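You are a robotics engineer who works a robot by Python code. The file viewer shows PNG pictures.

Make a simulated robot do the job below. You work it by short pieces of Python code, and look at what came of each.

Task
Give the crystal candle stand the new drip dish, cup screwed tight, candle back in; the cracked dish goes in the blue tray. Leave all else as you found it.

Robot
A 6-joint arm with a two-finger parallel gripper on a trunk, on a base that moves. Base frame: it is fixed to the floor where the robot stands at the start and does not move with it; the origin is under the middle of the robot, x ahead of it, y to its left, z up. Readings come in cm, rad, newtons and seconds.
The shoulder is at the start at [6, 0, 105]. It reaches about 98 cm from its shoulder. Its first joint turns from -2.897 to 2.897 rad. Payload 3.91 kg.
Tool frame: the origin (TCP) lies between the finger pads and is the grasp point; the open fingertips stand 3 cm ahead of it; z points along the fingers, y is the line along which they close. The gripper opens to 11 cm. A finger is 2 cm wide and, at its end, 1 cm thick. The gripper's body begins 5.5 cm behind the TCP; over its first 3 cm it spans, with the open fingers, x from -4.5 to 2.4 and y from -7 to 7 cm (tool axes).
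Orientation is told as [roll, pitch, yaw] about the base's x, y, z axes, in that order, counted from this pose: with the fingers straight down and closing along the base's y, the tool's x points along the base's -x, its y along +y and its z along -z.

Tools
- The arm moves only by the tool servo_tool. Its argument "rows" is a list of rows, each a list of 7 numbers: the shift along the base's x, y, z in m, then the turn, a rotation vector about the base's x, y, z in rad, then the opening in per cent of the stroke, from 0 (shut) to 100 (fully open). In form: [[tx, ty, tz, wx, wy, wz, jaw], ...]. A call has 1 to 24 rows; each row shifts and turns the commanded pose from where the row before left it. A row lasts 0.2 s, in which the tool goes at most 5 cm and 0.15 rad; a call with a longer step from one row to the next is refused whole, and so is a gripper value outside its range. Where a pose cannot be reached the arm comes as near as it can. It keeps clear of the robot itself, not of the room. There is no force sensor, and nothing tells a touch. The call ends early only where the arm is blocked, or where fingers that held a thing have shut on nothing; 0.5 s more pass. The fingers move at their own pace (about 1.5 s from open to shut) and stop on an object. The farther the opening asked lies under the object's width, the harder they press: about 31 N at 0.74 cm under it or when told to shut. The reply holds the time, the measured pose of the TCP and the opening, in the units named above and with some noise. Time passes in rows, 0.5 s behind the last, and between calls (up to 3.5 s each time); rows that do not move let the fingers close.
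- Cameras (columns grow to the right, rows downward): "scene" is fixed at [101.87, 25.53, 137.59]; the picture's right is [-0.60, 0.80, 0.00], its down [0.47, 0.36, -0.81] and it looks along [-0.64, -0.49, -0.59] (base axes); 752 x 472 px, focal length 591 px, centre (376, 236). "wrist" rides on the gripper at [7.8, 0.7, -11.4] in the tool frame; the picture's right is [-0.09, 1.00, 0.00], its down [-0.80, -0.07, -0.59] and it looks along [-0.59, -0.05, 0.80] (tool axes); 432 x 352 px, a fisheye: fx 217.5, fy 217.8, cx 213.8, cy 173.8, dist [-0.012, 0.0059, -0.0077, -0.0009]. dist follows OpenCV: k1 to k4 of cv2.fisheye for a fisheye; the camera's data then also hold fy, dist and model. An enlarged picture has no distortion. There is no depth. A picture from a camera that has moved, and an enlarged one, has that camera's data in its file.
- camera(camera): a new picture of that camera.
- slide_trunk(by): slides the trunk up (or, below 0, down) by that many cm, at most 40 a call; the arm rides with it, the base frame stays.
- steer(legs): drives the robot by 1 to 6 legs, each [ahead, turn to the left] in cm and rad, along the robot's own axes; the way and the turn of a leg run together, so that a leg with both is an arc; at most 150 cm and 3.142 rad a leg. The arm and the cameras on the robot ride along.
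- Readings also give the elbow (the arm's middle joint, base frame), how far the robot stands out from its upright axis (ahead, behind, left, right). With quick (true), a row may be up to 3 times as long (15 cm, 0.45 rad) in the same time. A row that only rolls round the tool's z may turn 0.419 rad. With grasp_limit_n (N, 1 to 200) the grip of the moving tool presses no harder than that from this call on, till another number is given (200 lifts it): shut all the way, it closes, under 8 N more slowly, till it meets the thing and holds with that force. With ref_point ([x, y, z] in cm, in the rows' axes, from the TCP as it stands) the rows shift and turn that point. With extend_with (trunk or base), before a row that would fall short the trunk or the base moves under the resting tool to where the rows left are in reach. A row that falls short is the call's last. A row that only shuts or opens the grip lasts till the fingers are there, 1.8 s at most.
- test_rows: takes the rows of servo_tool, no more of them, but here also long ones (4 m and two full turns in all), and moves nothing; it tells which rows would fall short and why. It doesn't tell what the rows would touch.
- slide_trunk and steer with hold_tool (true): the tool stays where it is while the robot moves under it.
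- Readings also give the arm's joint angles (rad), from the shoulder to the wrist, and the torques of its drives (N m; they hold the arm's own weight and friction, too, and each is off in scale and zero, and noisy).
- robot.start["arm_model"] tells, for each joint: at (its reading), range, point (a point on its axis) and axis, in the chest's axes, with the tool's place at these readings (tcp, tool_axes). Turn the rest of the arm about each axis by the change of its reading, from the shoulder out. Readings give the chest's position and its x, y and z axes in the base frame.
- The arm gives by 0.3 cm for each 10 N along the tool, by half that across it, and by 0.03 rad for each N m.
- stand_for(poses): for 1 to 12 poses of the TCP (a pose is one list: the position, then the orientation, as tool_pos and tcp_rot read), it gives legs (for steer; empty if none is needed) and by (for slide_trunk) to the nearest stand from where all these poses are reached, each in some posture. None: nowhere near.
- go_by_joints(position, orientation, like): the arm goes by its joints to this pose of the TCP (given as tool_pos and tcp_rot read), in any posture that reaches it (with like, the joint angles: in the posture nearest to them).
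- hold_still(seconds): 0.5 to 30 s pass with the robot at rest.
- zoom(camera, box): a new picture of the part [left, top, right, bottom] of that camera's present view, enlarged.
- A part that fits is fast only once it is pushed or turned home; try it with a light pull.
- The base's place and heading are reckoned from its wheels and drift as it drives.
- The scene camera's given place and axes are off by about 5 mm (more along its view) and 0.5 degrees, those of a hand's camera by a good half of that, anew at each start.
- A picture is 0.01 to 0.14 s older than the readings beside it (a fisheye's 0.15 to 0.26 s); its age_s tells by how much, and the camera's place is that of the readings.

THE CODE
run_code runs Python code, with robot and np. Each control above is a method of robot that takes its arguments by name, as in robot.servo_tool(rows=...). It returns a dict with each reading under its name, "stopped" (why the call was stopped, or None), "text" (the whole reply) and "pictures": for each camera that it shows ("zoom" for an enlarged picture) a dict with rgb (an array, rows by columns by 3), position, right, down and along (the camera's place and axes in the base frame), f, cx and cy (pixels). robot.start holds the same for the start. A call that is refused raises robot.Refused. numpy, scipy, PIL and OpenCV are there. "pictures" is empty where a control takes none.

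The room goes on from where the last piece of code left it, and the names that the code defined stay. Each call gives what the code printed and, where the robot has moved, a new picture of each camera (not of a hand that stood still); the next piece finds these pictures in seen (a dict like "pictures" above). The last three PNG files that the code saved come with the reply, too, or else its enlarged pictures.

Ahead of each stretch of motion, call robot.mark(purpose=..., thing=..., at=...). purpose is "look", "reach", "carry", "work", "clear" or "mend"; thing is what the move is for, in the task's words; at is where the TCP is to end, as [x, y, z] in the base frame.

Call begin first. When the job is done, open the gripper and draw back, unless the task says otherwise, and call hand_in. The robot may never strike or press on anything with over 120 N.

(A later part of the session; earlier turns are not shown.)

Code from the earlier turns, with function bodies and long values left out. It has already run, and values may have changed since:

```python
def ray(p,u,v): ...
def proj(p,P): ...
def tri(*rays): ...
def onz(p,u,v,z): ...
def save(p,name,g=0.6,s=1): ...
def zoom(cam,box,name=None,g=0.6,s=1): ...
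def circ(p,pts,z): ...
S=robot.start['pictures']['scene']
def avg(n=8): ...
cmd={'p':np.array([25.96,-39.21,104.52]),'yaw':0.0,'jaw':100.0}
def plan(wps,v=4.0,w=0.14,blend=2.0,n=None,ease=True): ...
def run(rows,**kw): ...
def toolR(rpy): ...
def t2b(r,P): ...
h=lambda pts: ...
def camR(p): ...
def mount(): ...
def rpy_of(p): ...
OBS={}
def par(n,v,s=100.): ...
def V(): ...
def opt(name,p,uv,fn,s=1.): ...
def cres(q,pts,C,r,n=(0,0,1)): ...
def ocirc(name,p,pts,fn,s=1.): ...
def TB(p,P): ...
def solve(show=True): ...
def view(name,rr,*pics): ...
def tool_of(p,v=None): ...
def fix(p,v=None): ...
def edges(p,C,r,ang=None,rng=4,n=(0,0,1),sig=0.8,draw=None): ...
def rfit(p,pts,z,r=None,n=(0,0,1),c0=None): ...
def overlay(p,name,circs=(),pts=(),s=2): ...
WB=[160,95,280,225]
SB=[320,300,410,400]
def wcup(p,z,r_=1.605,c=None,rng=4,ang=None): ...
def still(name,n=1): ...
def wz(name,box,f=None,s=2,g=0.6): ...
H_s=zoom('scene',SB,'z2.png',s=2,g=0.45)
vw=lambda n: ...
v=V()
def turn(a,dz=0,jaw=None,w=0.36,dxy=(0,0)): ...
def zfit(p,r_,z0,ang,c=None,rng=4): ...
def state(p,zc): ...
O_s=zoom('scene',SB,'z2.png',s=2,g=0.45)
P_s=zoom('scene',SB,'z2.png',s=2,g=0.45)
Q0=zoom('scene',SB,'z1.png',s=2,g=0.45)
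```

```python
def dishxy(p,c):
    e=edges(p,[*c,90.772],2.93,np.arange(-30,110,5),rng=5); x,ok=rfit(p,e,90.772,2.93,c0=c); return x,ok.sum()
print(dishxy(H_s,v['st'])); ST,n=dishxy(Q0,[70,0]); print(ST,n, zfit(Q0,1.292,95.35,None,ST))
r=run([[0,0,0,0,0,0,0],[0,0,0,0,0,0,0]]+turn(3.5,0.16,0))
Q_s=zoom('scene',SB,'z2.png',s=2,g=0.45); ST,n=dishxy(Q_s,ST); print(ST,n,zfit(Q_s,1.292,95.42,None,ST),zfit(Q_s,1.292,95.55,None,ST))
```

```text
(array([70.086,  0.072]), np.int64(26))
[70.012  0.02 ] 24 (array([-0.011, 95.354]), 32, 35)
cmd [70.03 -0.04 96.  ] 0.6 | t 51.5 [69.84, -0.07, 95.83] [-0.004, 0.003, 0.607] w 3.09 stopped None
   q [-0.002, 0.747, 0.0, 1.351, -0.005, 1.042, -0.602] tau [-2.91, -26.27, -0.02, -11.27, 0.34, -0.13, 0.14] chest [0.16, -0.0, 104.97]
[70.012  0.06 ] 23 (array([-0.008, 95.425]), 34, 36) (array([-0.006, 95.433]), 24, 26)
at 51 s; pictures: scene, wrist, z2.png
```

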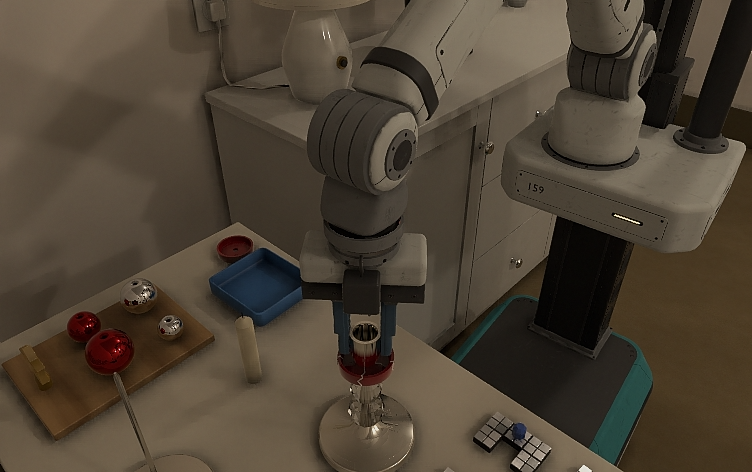

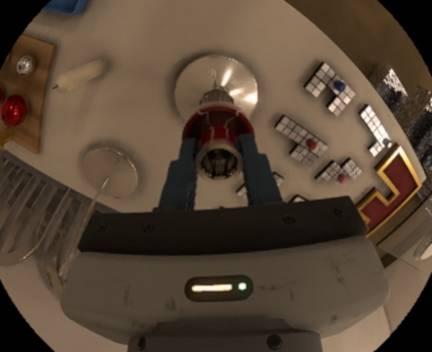

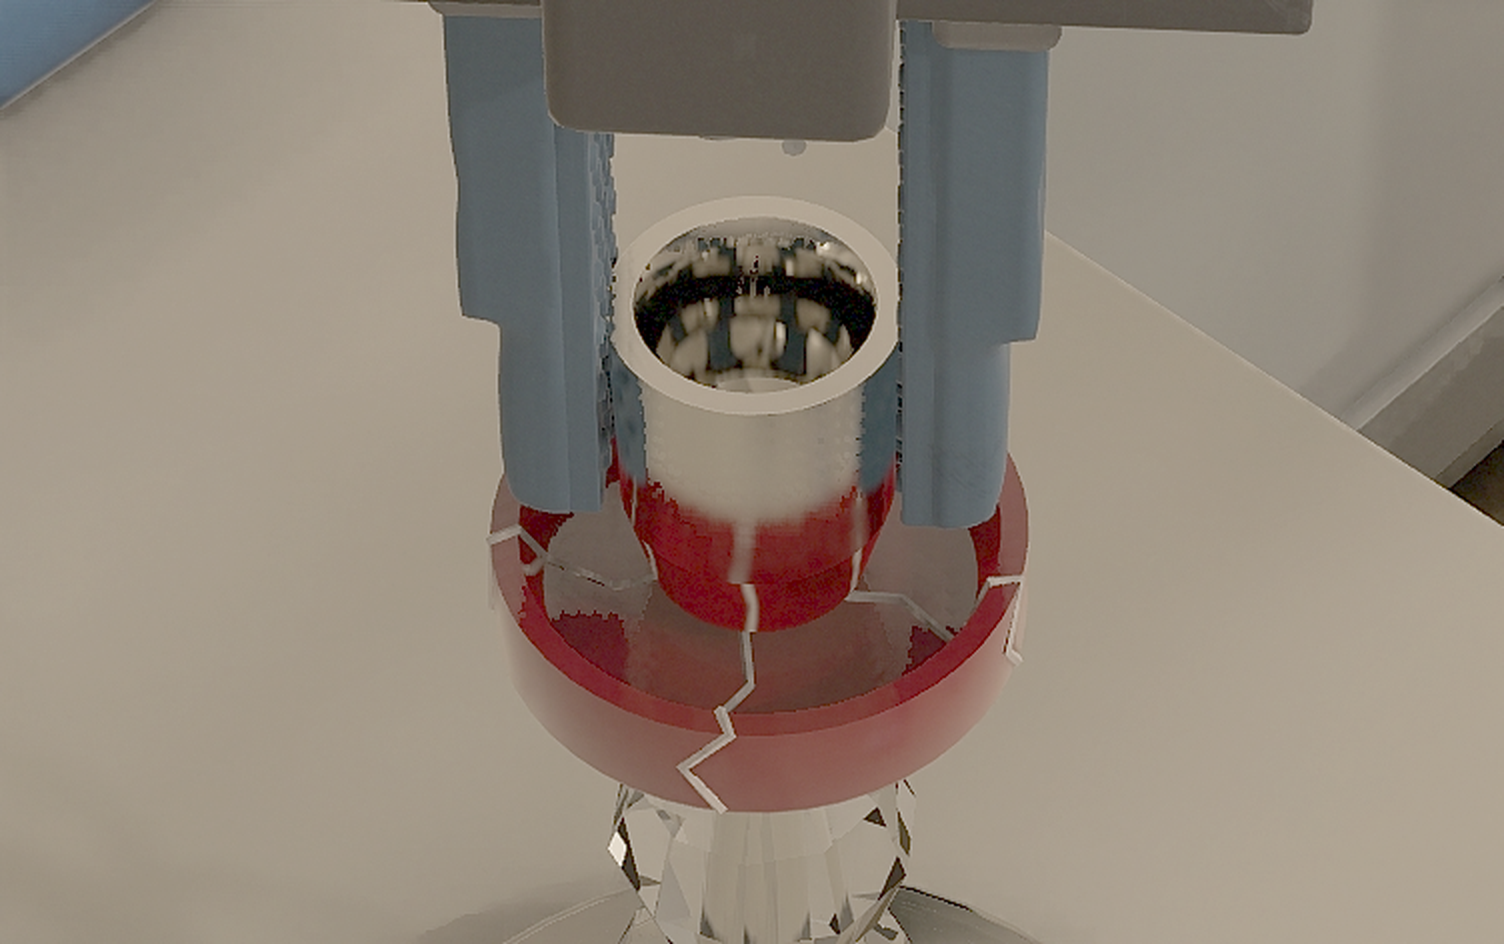

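```python
r=run(turn(2.3,0.045,0))
R_s=zoom('scene',SB,'z2.png',s=2,g=0.45); ST,n=dishxy(R_s,ST); print(ST,n,zfit(R_s,1.292,95.47,None,ST),zfit(R_s,1.292,95.6,None,ST))
```

```text
cmd [70.03  -0.04  96.045] 2.9 | t 53.4 [69.85, -0.06, 95.97] [0.001, -0.001, 2.905] w 3.09 stopped None
   q [0.0, 0.749, 0.0, 1.347, 0.0, 1.045, -2.904] tau [-3.02, -26.39, 0.05, -11.12, 0.24, -0.09, 0.08] chest [0.16, -0.0, 104.98]
[70.011  0.042] 26 (array([-0.013, 95.482]), 13, 18) (array([-0.006, 95.516]), 9, 16)
at 53 s; pictures: scene, wrist, z2.png
```

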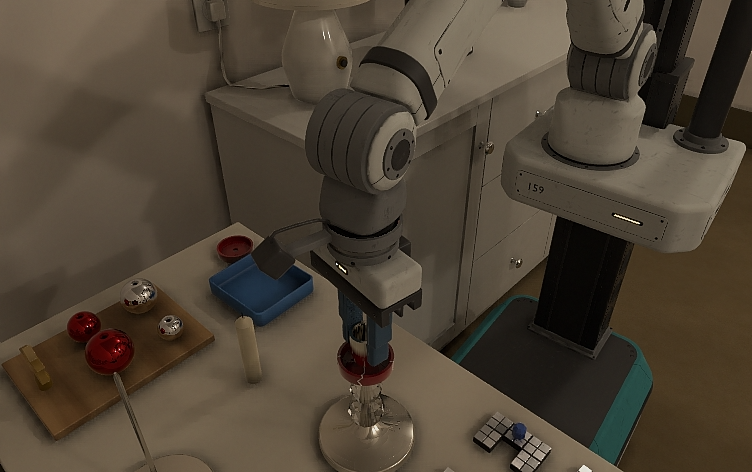

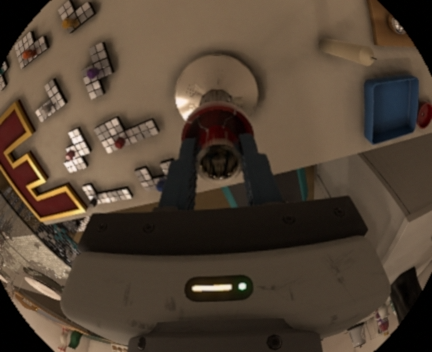

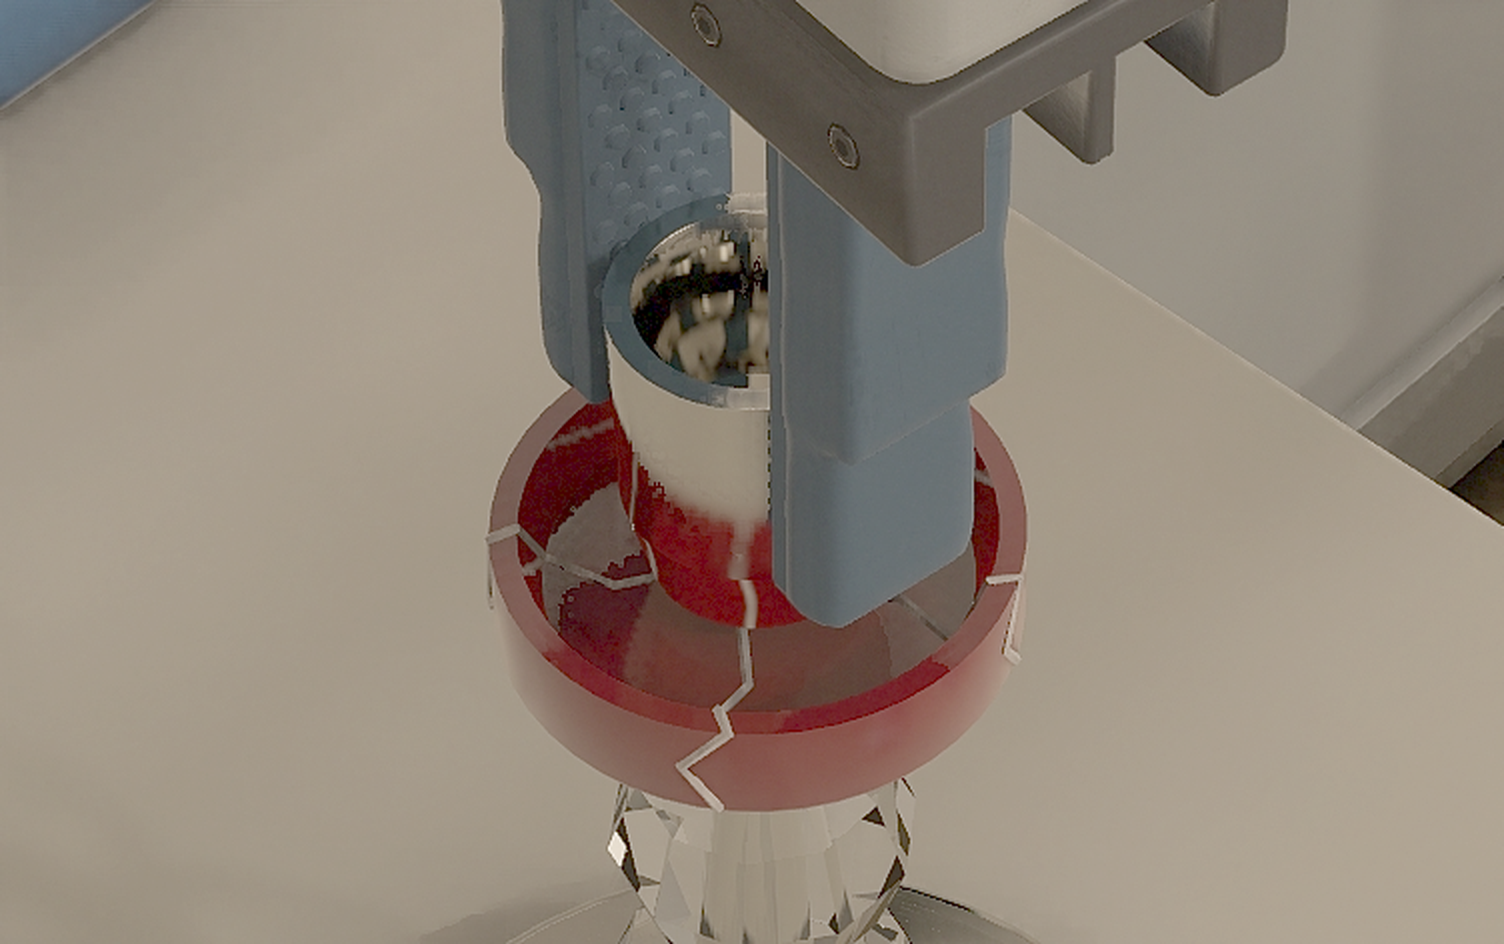

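```python
r=run([[0,0,-0.0006,0,0,0,0],[0,0,0,0,0,0,38]]+turn(-5.8,0,38,w=0.41))
r=run([[0,0,0,0,0,0,0],[0,0,0,0,0,0,0]]+turn(3.5,0.17,0))
S_s=zoom('scene',SB,'z2.png',s=2,g=0.45); ST,n=dishxy(S_s,ST); print(ST,n,zfit(S_s,1.292,95.54,None,ST),zfit(S_s,1.292,95.67,None,ST))
```

```text
cmd [70.03  -0.04  95.985] -2.9 | t 57.5 [69.98, 0.04, 96.02] [-0.004, -0.006, -2.904] w 4.16 stopped None
   q [0.0, 0.752, 0.0, 1.339, 0.002, 1.054, 2.901] tau [-1.43, -24.38, 0.07, -9.81, -0.07, -0.17, 0.06] chest [0.13, 0.03, 104.98]
cmd [70.03  -0.04  96.155] 0.6 | t 61.1 [69.87, -0.03, 96.26] [0.004, 0.0, 0.605] w 2.97 stopped None
   q [0.002, 0.747, 0.0, 1.344, 0.003, 1.051, -0.607] tau [-1.11, -24.18, 0.06, -10.19, -0.09, -0.14, 0.11] chest [0.13, 0.02, 104.98]
[70.011  0.047] 26 (array([-0.005, 95.491]), 32, 36) (array([-0.008, 95.509]), 11, 20)
at 61 s; pictures: scene, wrist, z2.png
```

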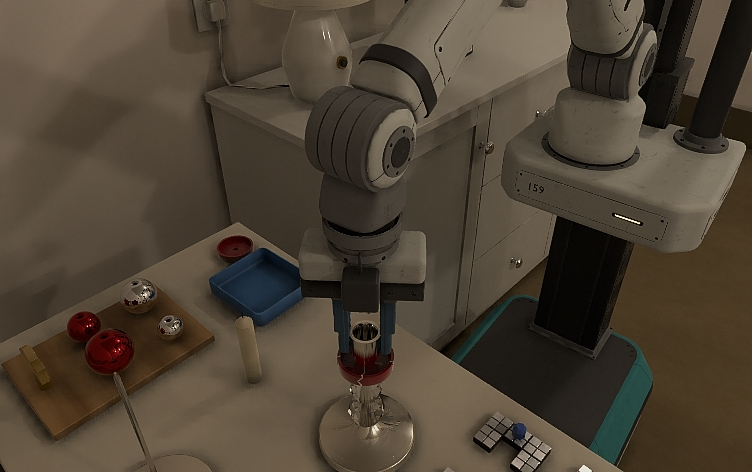

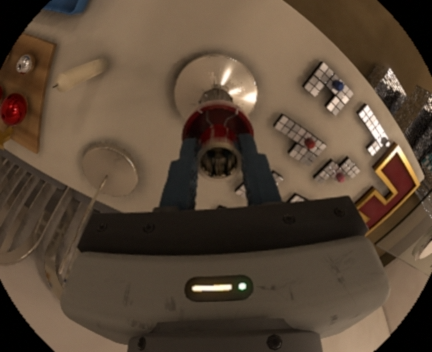

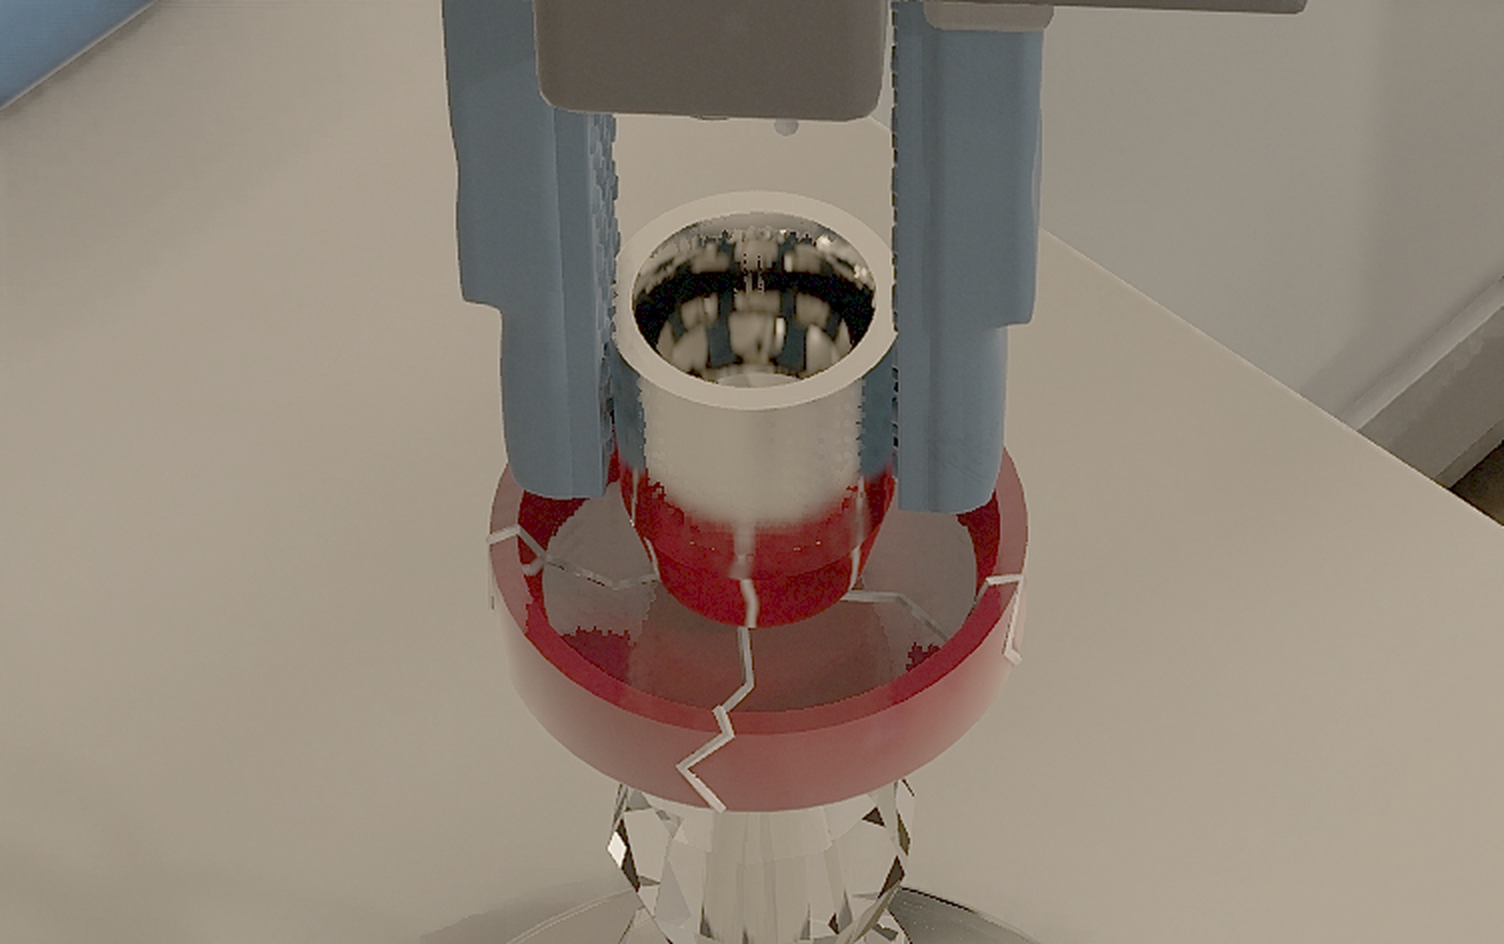

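```python
robot.mark(purpose='carry',thing='cup',at=[60.5,-13,82.7])
r=run([[0,0,0.0015,0,0,0,0],[0,0,0.0015,0,0,0,0]])
T_s=zoom('scene',SB,'z2.png',s=2,g=0.45); ST2,n=dishxy(T_s,ST); print(ST2,n,zfit(T_s,1.292,95.8,None,ST,rng=6))
```

```text
cmd [70.03  -0.04  96.455] 0.6 | t 61.7 [69.98, -0.01, 96.39] [0.002, 0.0, 0.605] w 2.97 stopped None
   q [0.002, 0.745, 0.0, 1.34, 0.003, 1.056, -0.607] tau [-0.93, -24.49, 0.03, -10.18, -0.05, -0.11, 0.12] chest [0.13, 0.02, 104.98]
[70.011  0.048] 26 (array([-0.033, 95.689]), 27, 35)
at 62 s; pictures: scene, wrist, z2.png
```

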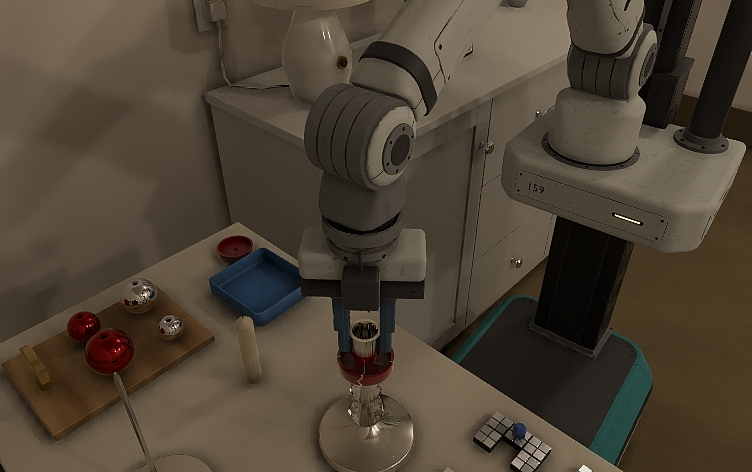

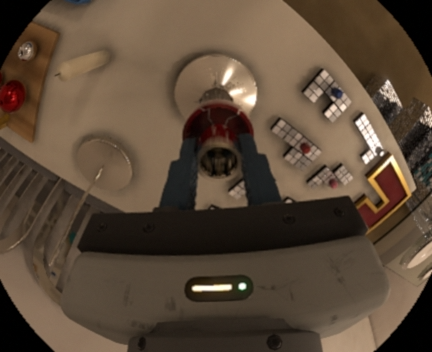

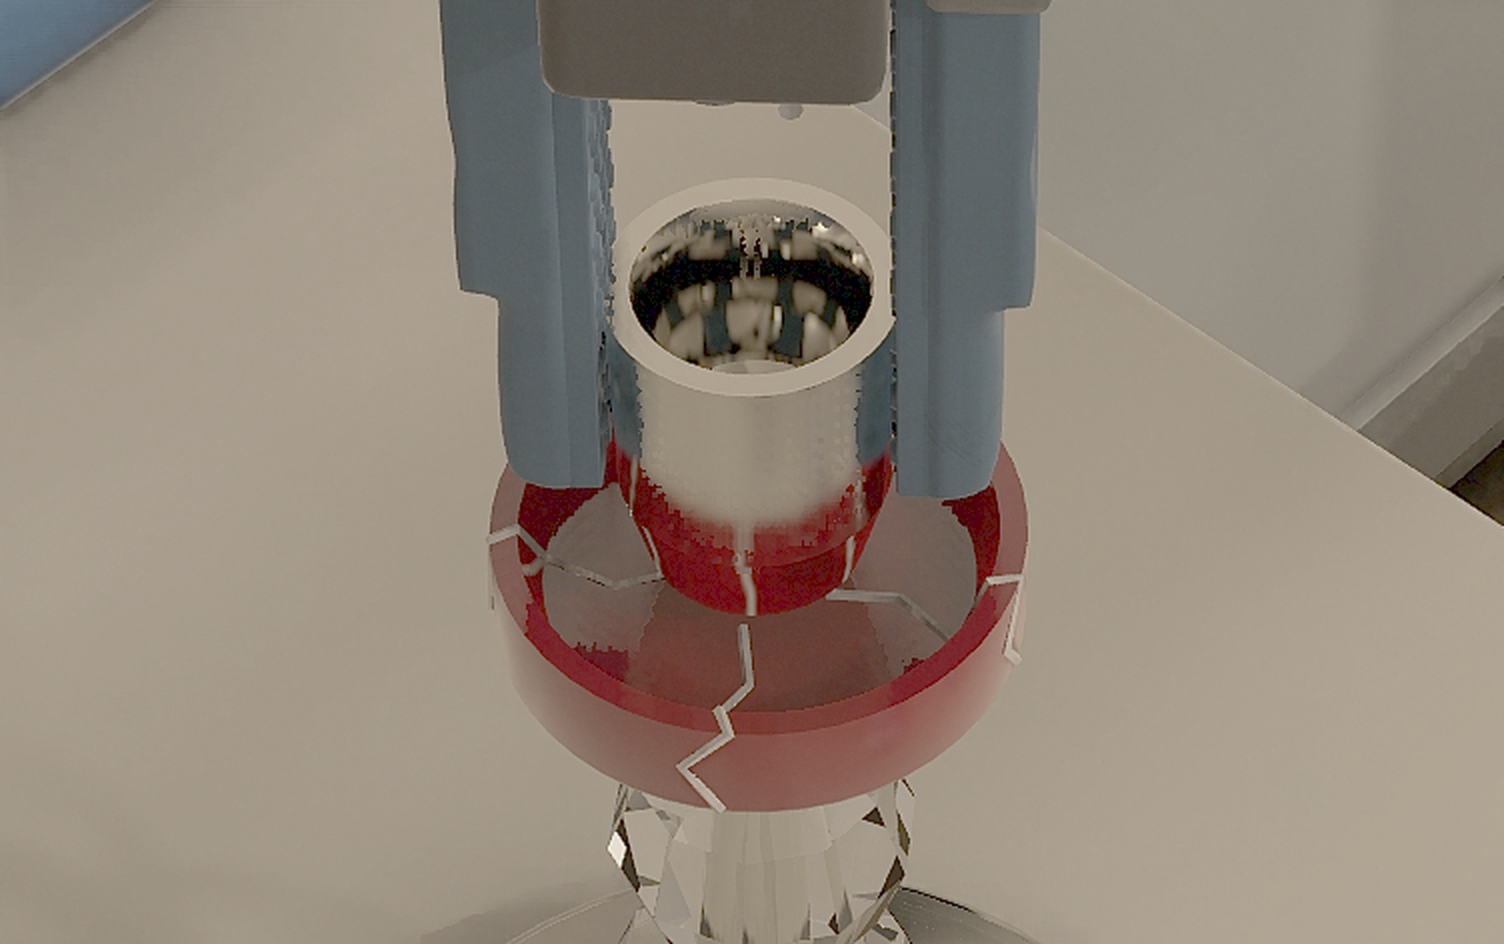

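```python
x,y,z=cmd['p']
r=run([[0,0,0.005,0,0,0,0],[0,0,0.01,0,0,0,0]]+plan([([x,y,100.5],None,None),([62,-13,99],None,None),([61,-14.5,90],None,None),([61,-14.5,84.8],None,None)],v=3.5,blend=[2,5,3]))
rr=still('U')
U_s=zoom('scene',[325,325,405,395],'z1.png',s=2,g=0.45)
u,v_=proj(fix(S),[61,-14.5,81.5])[0]; CB=[int(u-40),int(v_-35),int(u+40),int(v_+35)]
U_s2=zoom('scene',CB,'z2.png',s=2,g=0.45)
U_w=wz('U',WB,'z3.png')
```

```text
cmd [ 61.  -14.5  86.3] 0.6 | t 64.7 [60.88, -14.38, 86.24] [0.002, 0.0, 0.605] w 2.97 stopped None
   q [0.257, 0.735, 0.0, 1.688, 0.003, 0.721, -0.862] tau [-0.77, -22.91, 0.13, -8.62, -0.04, -0.15, 0.08] chest [0.13, 0.02, 104.98]
still 65.2 [ 60.87 -14.38  86.28] [0.004 0.    0.605] 2.97 [-1.12, -22.86, 0.13, -8.44, -0.13, -0.16, 0.12]
at 65 s; pictures: scene, wrist, z1.png, z2.png, z3.png
```

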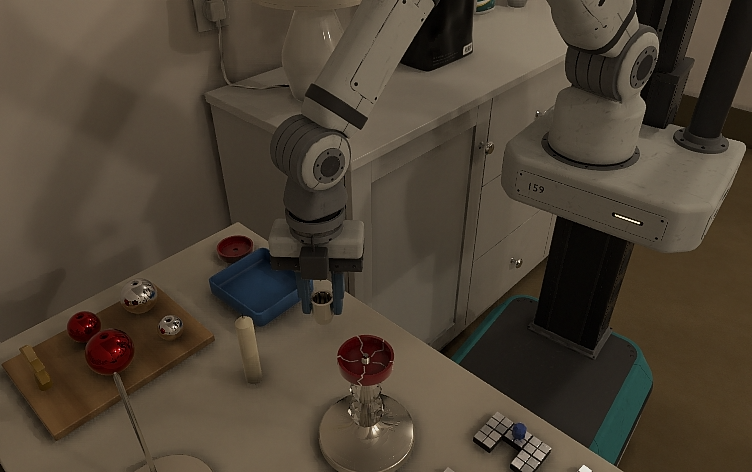

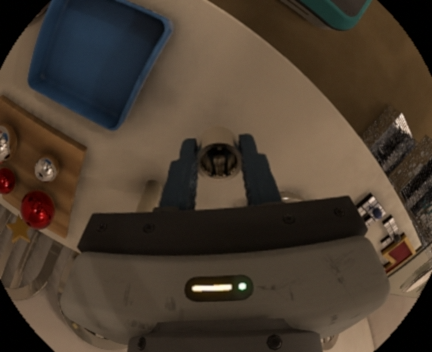

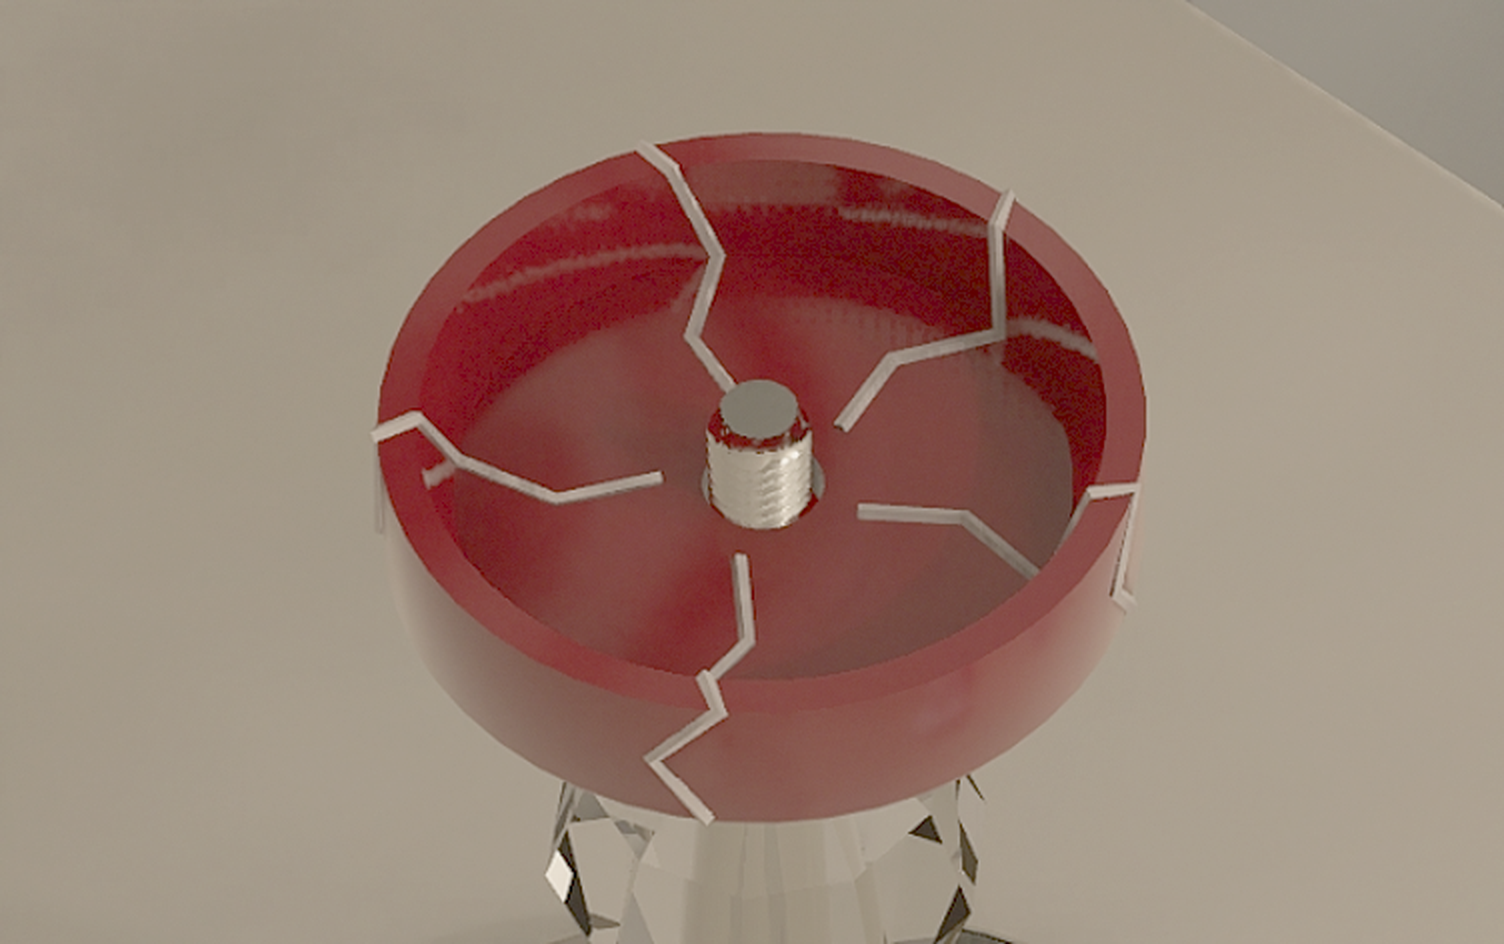

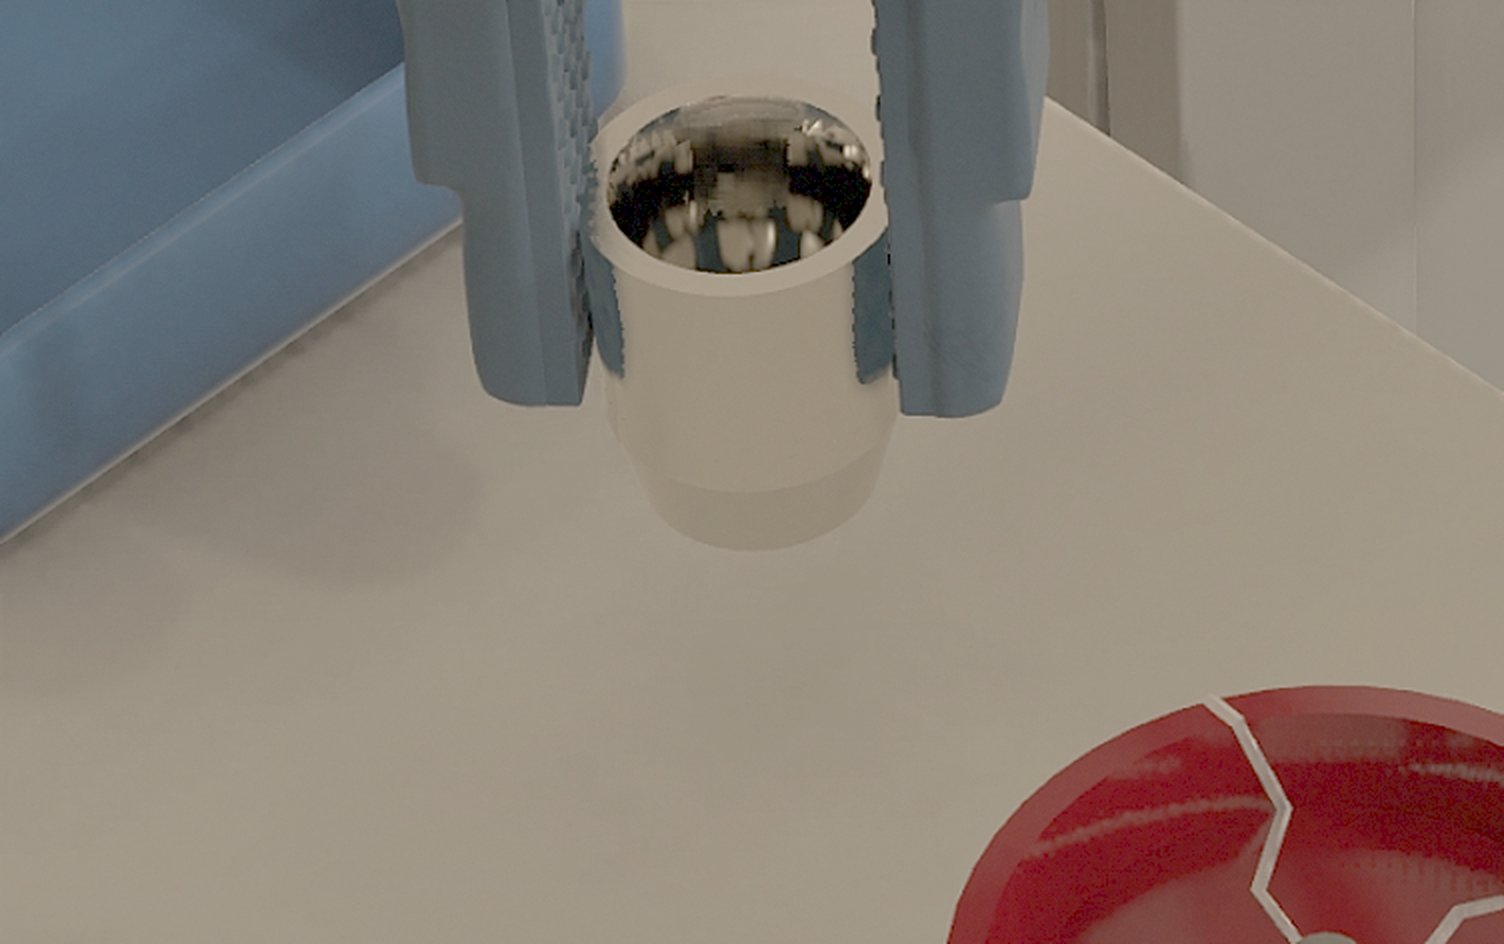

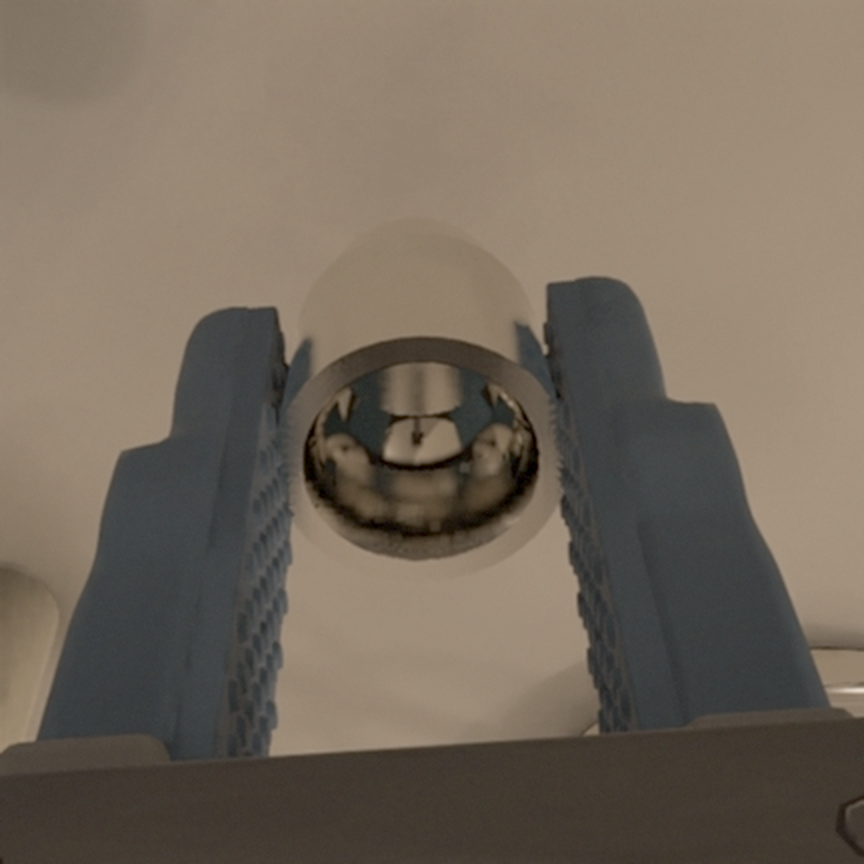

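```python
par('cupT',[0,0,0.7]);par('cupB',[0,0,4.5]);par('rcb',1.2);par('rci',1.292,0.005)
nT=lambda p:-tool_of(p)[1][:,2]
ocirc('U_ci',U_w,h([(304,463),(338,392),(419,362),(505,388),(539,455),(505,528),(423,560),(340,533)]),lambda v:(TB(U_w,v['cupT'])[0],v['rci'],nT(U_w)),.9)
ocirc('Us_ci',U_s2,h([(608,190),(650,120),(740,95),(830,115),(872,178),(830,247),(740,273),(650,254)]),lambda v:(TB(U_w,v['cupT'])[0],v['rci'],nT(U_w)),1)
ocirc('Us_cb',U_s2,h([(655,513),(700,541),(750,550),(800,541),(850,510)]),lambda v:(TB(U_w,v['cupB'])[0],v['rcb']),1)
OBS['cupax']=lambda v:(v['cupT'][:2]-v['cupB'][:2])/0.03
opt('Us',U_s2,h([(581,405),(902,415)]),lambda v:TB(U_w,[[-v['hw'],-1.485-v['e'],v['L']],[-v['hw'],1.485+v['e'],v['L']]]),1.5)
solve(['cupT','cupB','rcb','TU','zt','st','zd']); v=V()
q=fix(U_s)
print('dish',circ(q,h([(379,420),(480,222),(765,132),(1050,228),(1146,420),(1020,640),(765,711),(500,632)]),v['zd']))
for z in (91.9,92.0,92.1): print('rod',z,circ(q,h([(720,408),(759,380),(798,408),(759,437)]),z))
for z in (91.1,91.2,91.3): print('hole',z,circ(q,h([(701,482),(825,480),(763,529),(812,453)]),z))
zz=v['zt']+v['cupB'][2]; print(zz)
r=run(plan([([61,-14.5,zz+0.25],None,None)],v=1.6)+[[0,0,-0.002,0,0,0,0],[0,0,-0.0005,0,0,0,0]])
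V_s=zoom('scene',CB,'z2.png',s=2,g=0.45)
```

```text
st [70.0881, 0.0769] +- [0.035, 0.029]
zd [92.0193] +- [0.175]
zt [78.1983] +- [0.176]
TU [60.9152, -14.4063, 86.2671, 0.0037, -0.0, 0.605] +- [0.029, 0.028, 0.033, 0.001, 0.001, 0.001]
cupT [-0.0177, -0.0056, 0.6918] +- [0.015, 0.012, 0.168]
cupB [-0.0248, -0.0467, 4.5034] +- [0.033, 0.021, 0.18]
rcb [1.1682] +- [0.043]
{'LLo': 0.7, 'Af1': 0.3, 'Af2': 0.6, 'W0f': 0.9, 'As': 0.6, 'S0': 0.3, 's_foot': 0.7, 's_dish': 0.6, 's_cup': 0.4, 'A_foot': 0.3, 'A_dish': 0.5, 'A_cup': 0.6, 's_wick': 0.9, 'A_wick': 0.2, 's_nd': 0.7, 's_nh': 0.5, 'A_nh': 0.3, '0_nh': 0.2, 's_co': 0.3, 'A_co': 0.4, '0_co': 0.6, 'B_foot': 0.6, 'B_dish': 0.3, 'B_cup': 0.4, 'B_wick': 0.5, 'Bf': 0.3, 'Bs': 0.0, 'D_foot': 1.1, 'D_dish': 0.6, 'D_cup': 0.5, 'Df': 0.3, 'Ds': 1.0, 'D_cb': 0.8, 'Ds_cb': 0.3, 's_ndb': 0.5, 'zt': 0.8, 'Es_cb': 0.3, 'Es': 0.1, 'touch': 0.4, 'G_foot': 0.4, 'G_dish': 0.6, 'G_cup': 0.5, 'Gf': 0.1, 'Gs': 0.4, 'H_cup': 0.3, 'H_dish': 1.1, 'Hs': 0.5, 'U_ci': 0.5, 'Us_ci': 0.6, 'Us_cb': 0.5, 'cupax': 1.0, 'Us': 0.3}
dish (array([69.987,  0.053]), np.float64(2.944119444025443), np.float64(0.04143490511122261))
rod 91.9 (array([69.906, -0.049]), np.float64(0.29504637597811373), np.float64(0.0048022164965317304))
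rod 92.0 (array([69.977,  0.008]), np.float64(0.2944081068239345), np.float64(0.004791827939923332))
rod 92.1 (array([70.048,  0.065]), np.float64(0.2937698376749943), np.float64(0.00478143938593667))
hole 91.1 (array([69.912, -0.017]), np.float64(0.47875563885277156), np.float64(0.001838602966663494))
hole 91.2 (array([69.982,  0.039]), np.float64(0.4777375732792913), np.float64(0.0018346932047111908))
hole 91.3 (array([70.052,  0.095]), np.float64(0.47671950770660076), np.float64(0.0018307834490043917))
82.70174291615353
cmd [ 61.    -14.5    82.702] 0.6 | t 66.6 [60.84, -14.51, 82.61] [0.002, 0.0, 0.605] w 2.97 stopped None
   q [0.258, 0.798, 0.0, 1.688, 0.003, 0.656, -0.864] tau [-0.83, -23.28, 0.01, -7.77, -0.06, -0.26, 0.1] chest [0.13, 0.02, 104.98]
at 67 s; pictures: scene, wrist, z2.png
```

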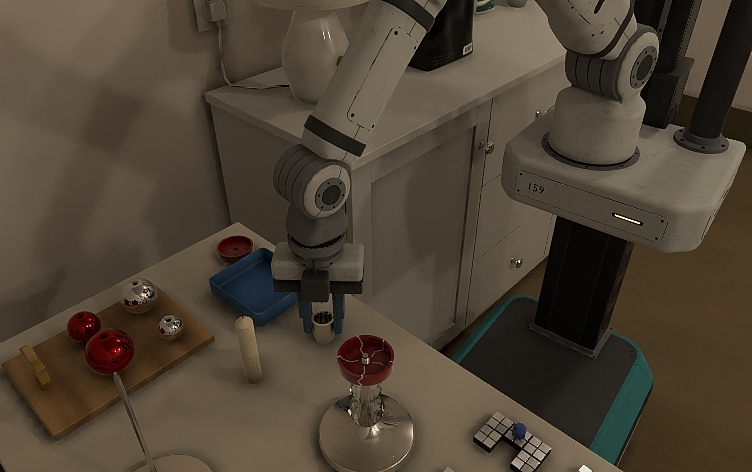

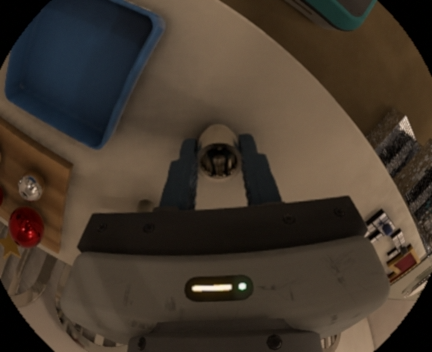

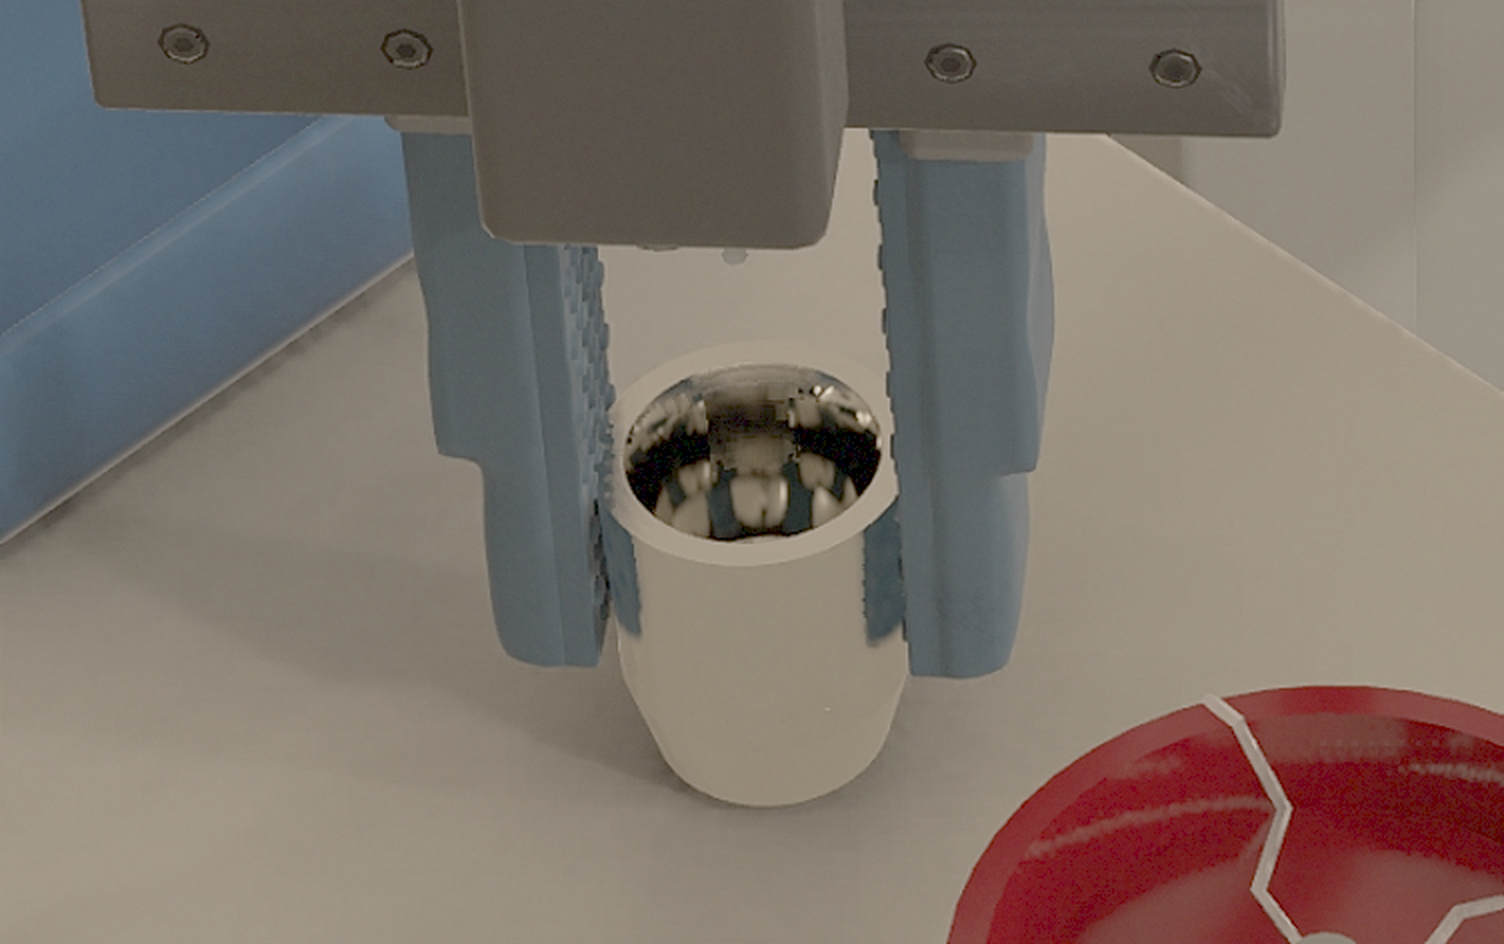

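```python
cup_set=dict(p=np.array(r['tool_pos']),cmd=cmd['p'].copy())
robot.mark(purpose='clear',thing='cup',at=[61,-14.5,89])
r=run([[0,0,-0.0005,0,0,0,0],[0,0,0,0,0,0,38],[0,0,0.01,0,0,0,44],[0,0,0.025,0,0,0,50],[0,0,0.03,0,0,0,55]])
robot.mark(purpose='reach',thing='cracked dish',at=[70,0.05,93.7])
r=run(plan([([61.5,-13.5,98],None,7.5),([70.05,0.0,98],0.67,7.6),([70.05,0.0,93.72],None,7.4)],v=3.2,blend=[4,3]))
rr=still('W')
W_s=zoom('scene',SB,'z1.png',s=2,g=0.45); DB=[145,75,290,210]
W_w=wz('W',DB,'z2.png')
```

```text
cmd [ 61.    -14.5    89.152] 0.6 | t 68.3 [60.88, -14.38, 89.11] [0.004, 0.0, 0.605] w 6.03 stopped None
   q [0.257, 0.686, 0.0, 1.688, 0.002, 0.77, -0.862] tau [-1.26, -21.71, 0.02, -8.77, -0.12, -0.09, 0.12] chest [0.14, 0.02, 104.98]
cmd [70.05  0.   93.72] 0.67 | t 70.9 [69.99, 0.13, 93.74] [-0.004, -0.001, 0.673] w 7.42 stopped None
   q [-0.002, 0.773, 0.0, 1.365, -0.002, 1.0, -0.672] tau [-1.35, -24.75, 0.07, -9.32, -0.07, -0.28, 0.11] chest [0.13, 0.02, 104.98]
still 71.4 [69.97  0.14 93.78] [-0.004 -0.001  0.673] 7.42 [-0.93, -24.48, 0.09, -9.62, -0.13, -0.2, 0.11]
at 71 s; pictures: scene, wrist, z1.png, z2.png
```

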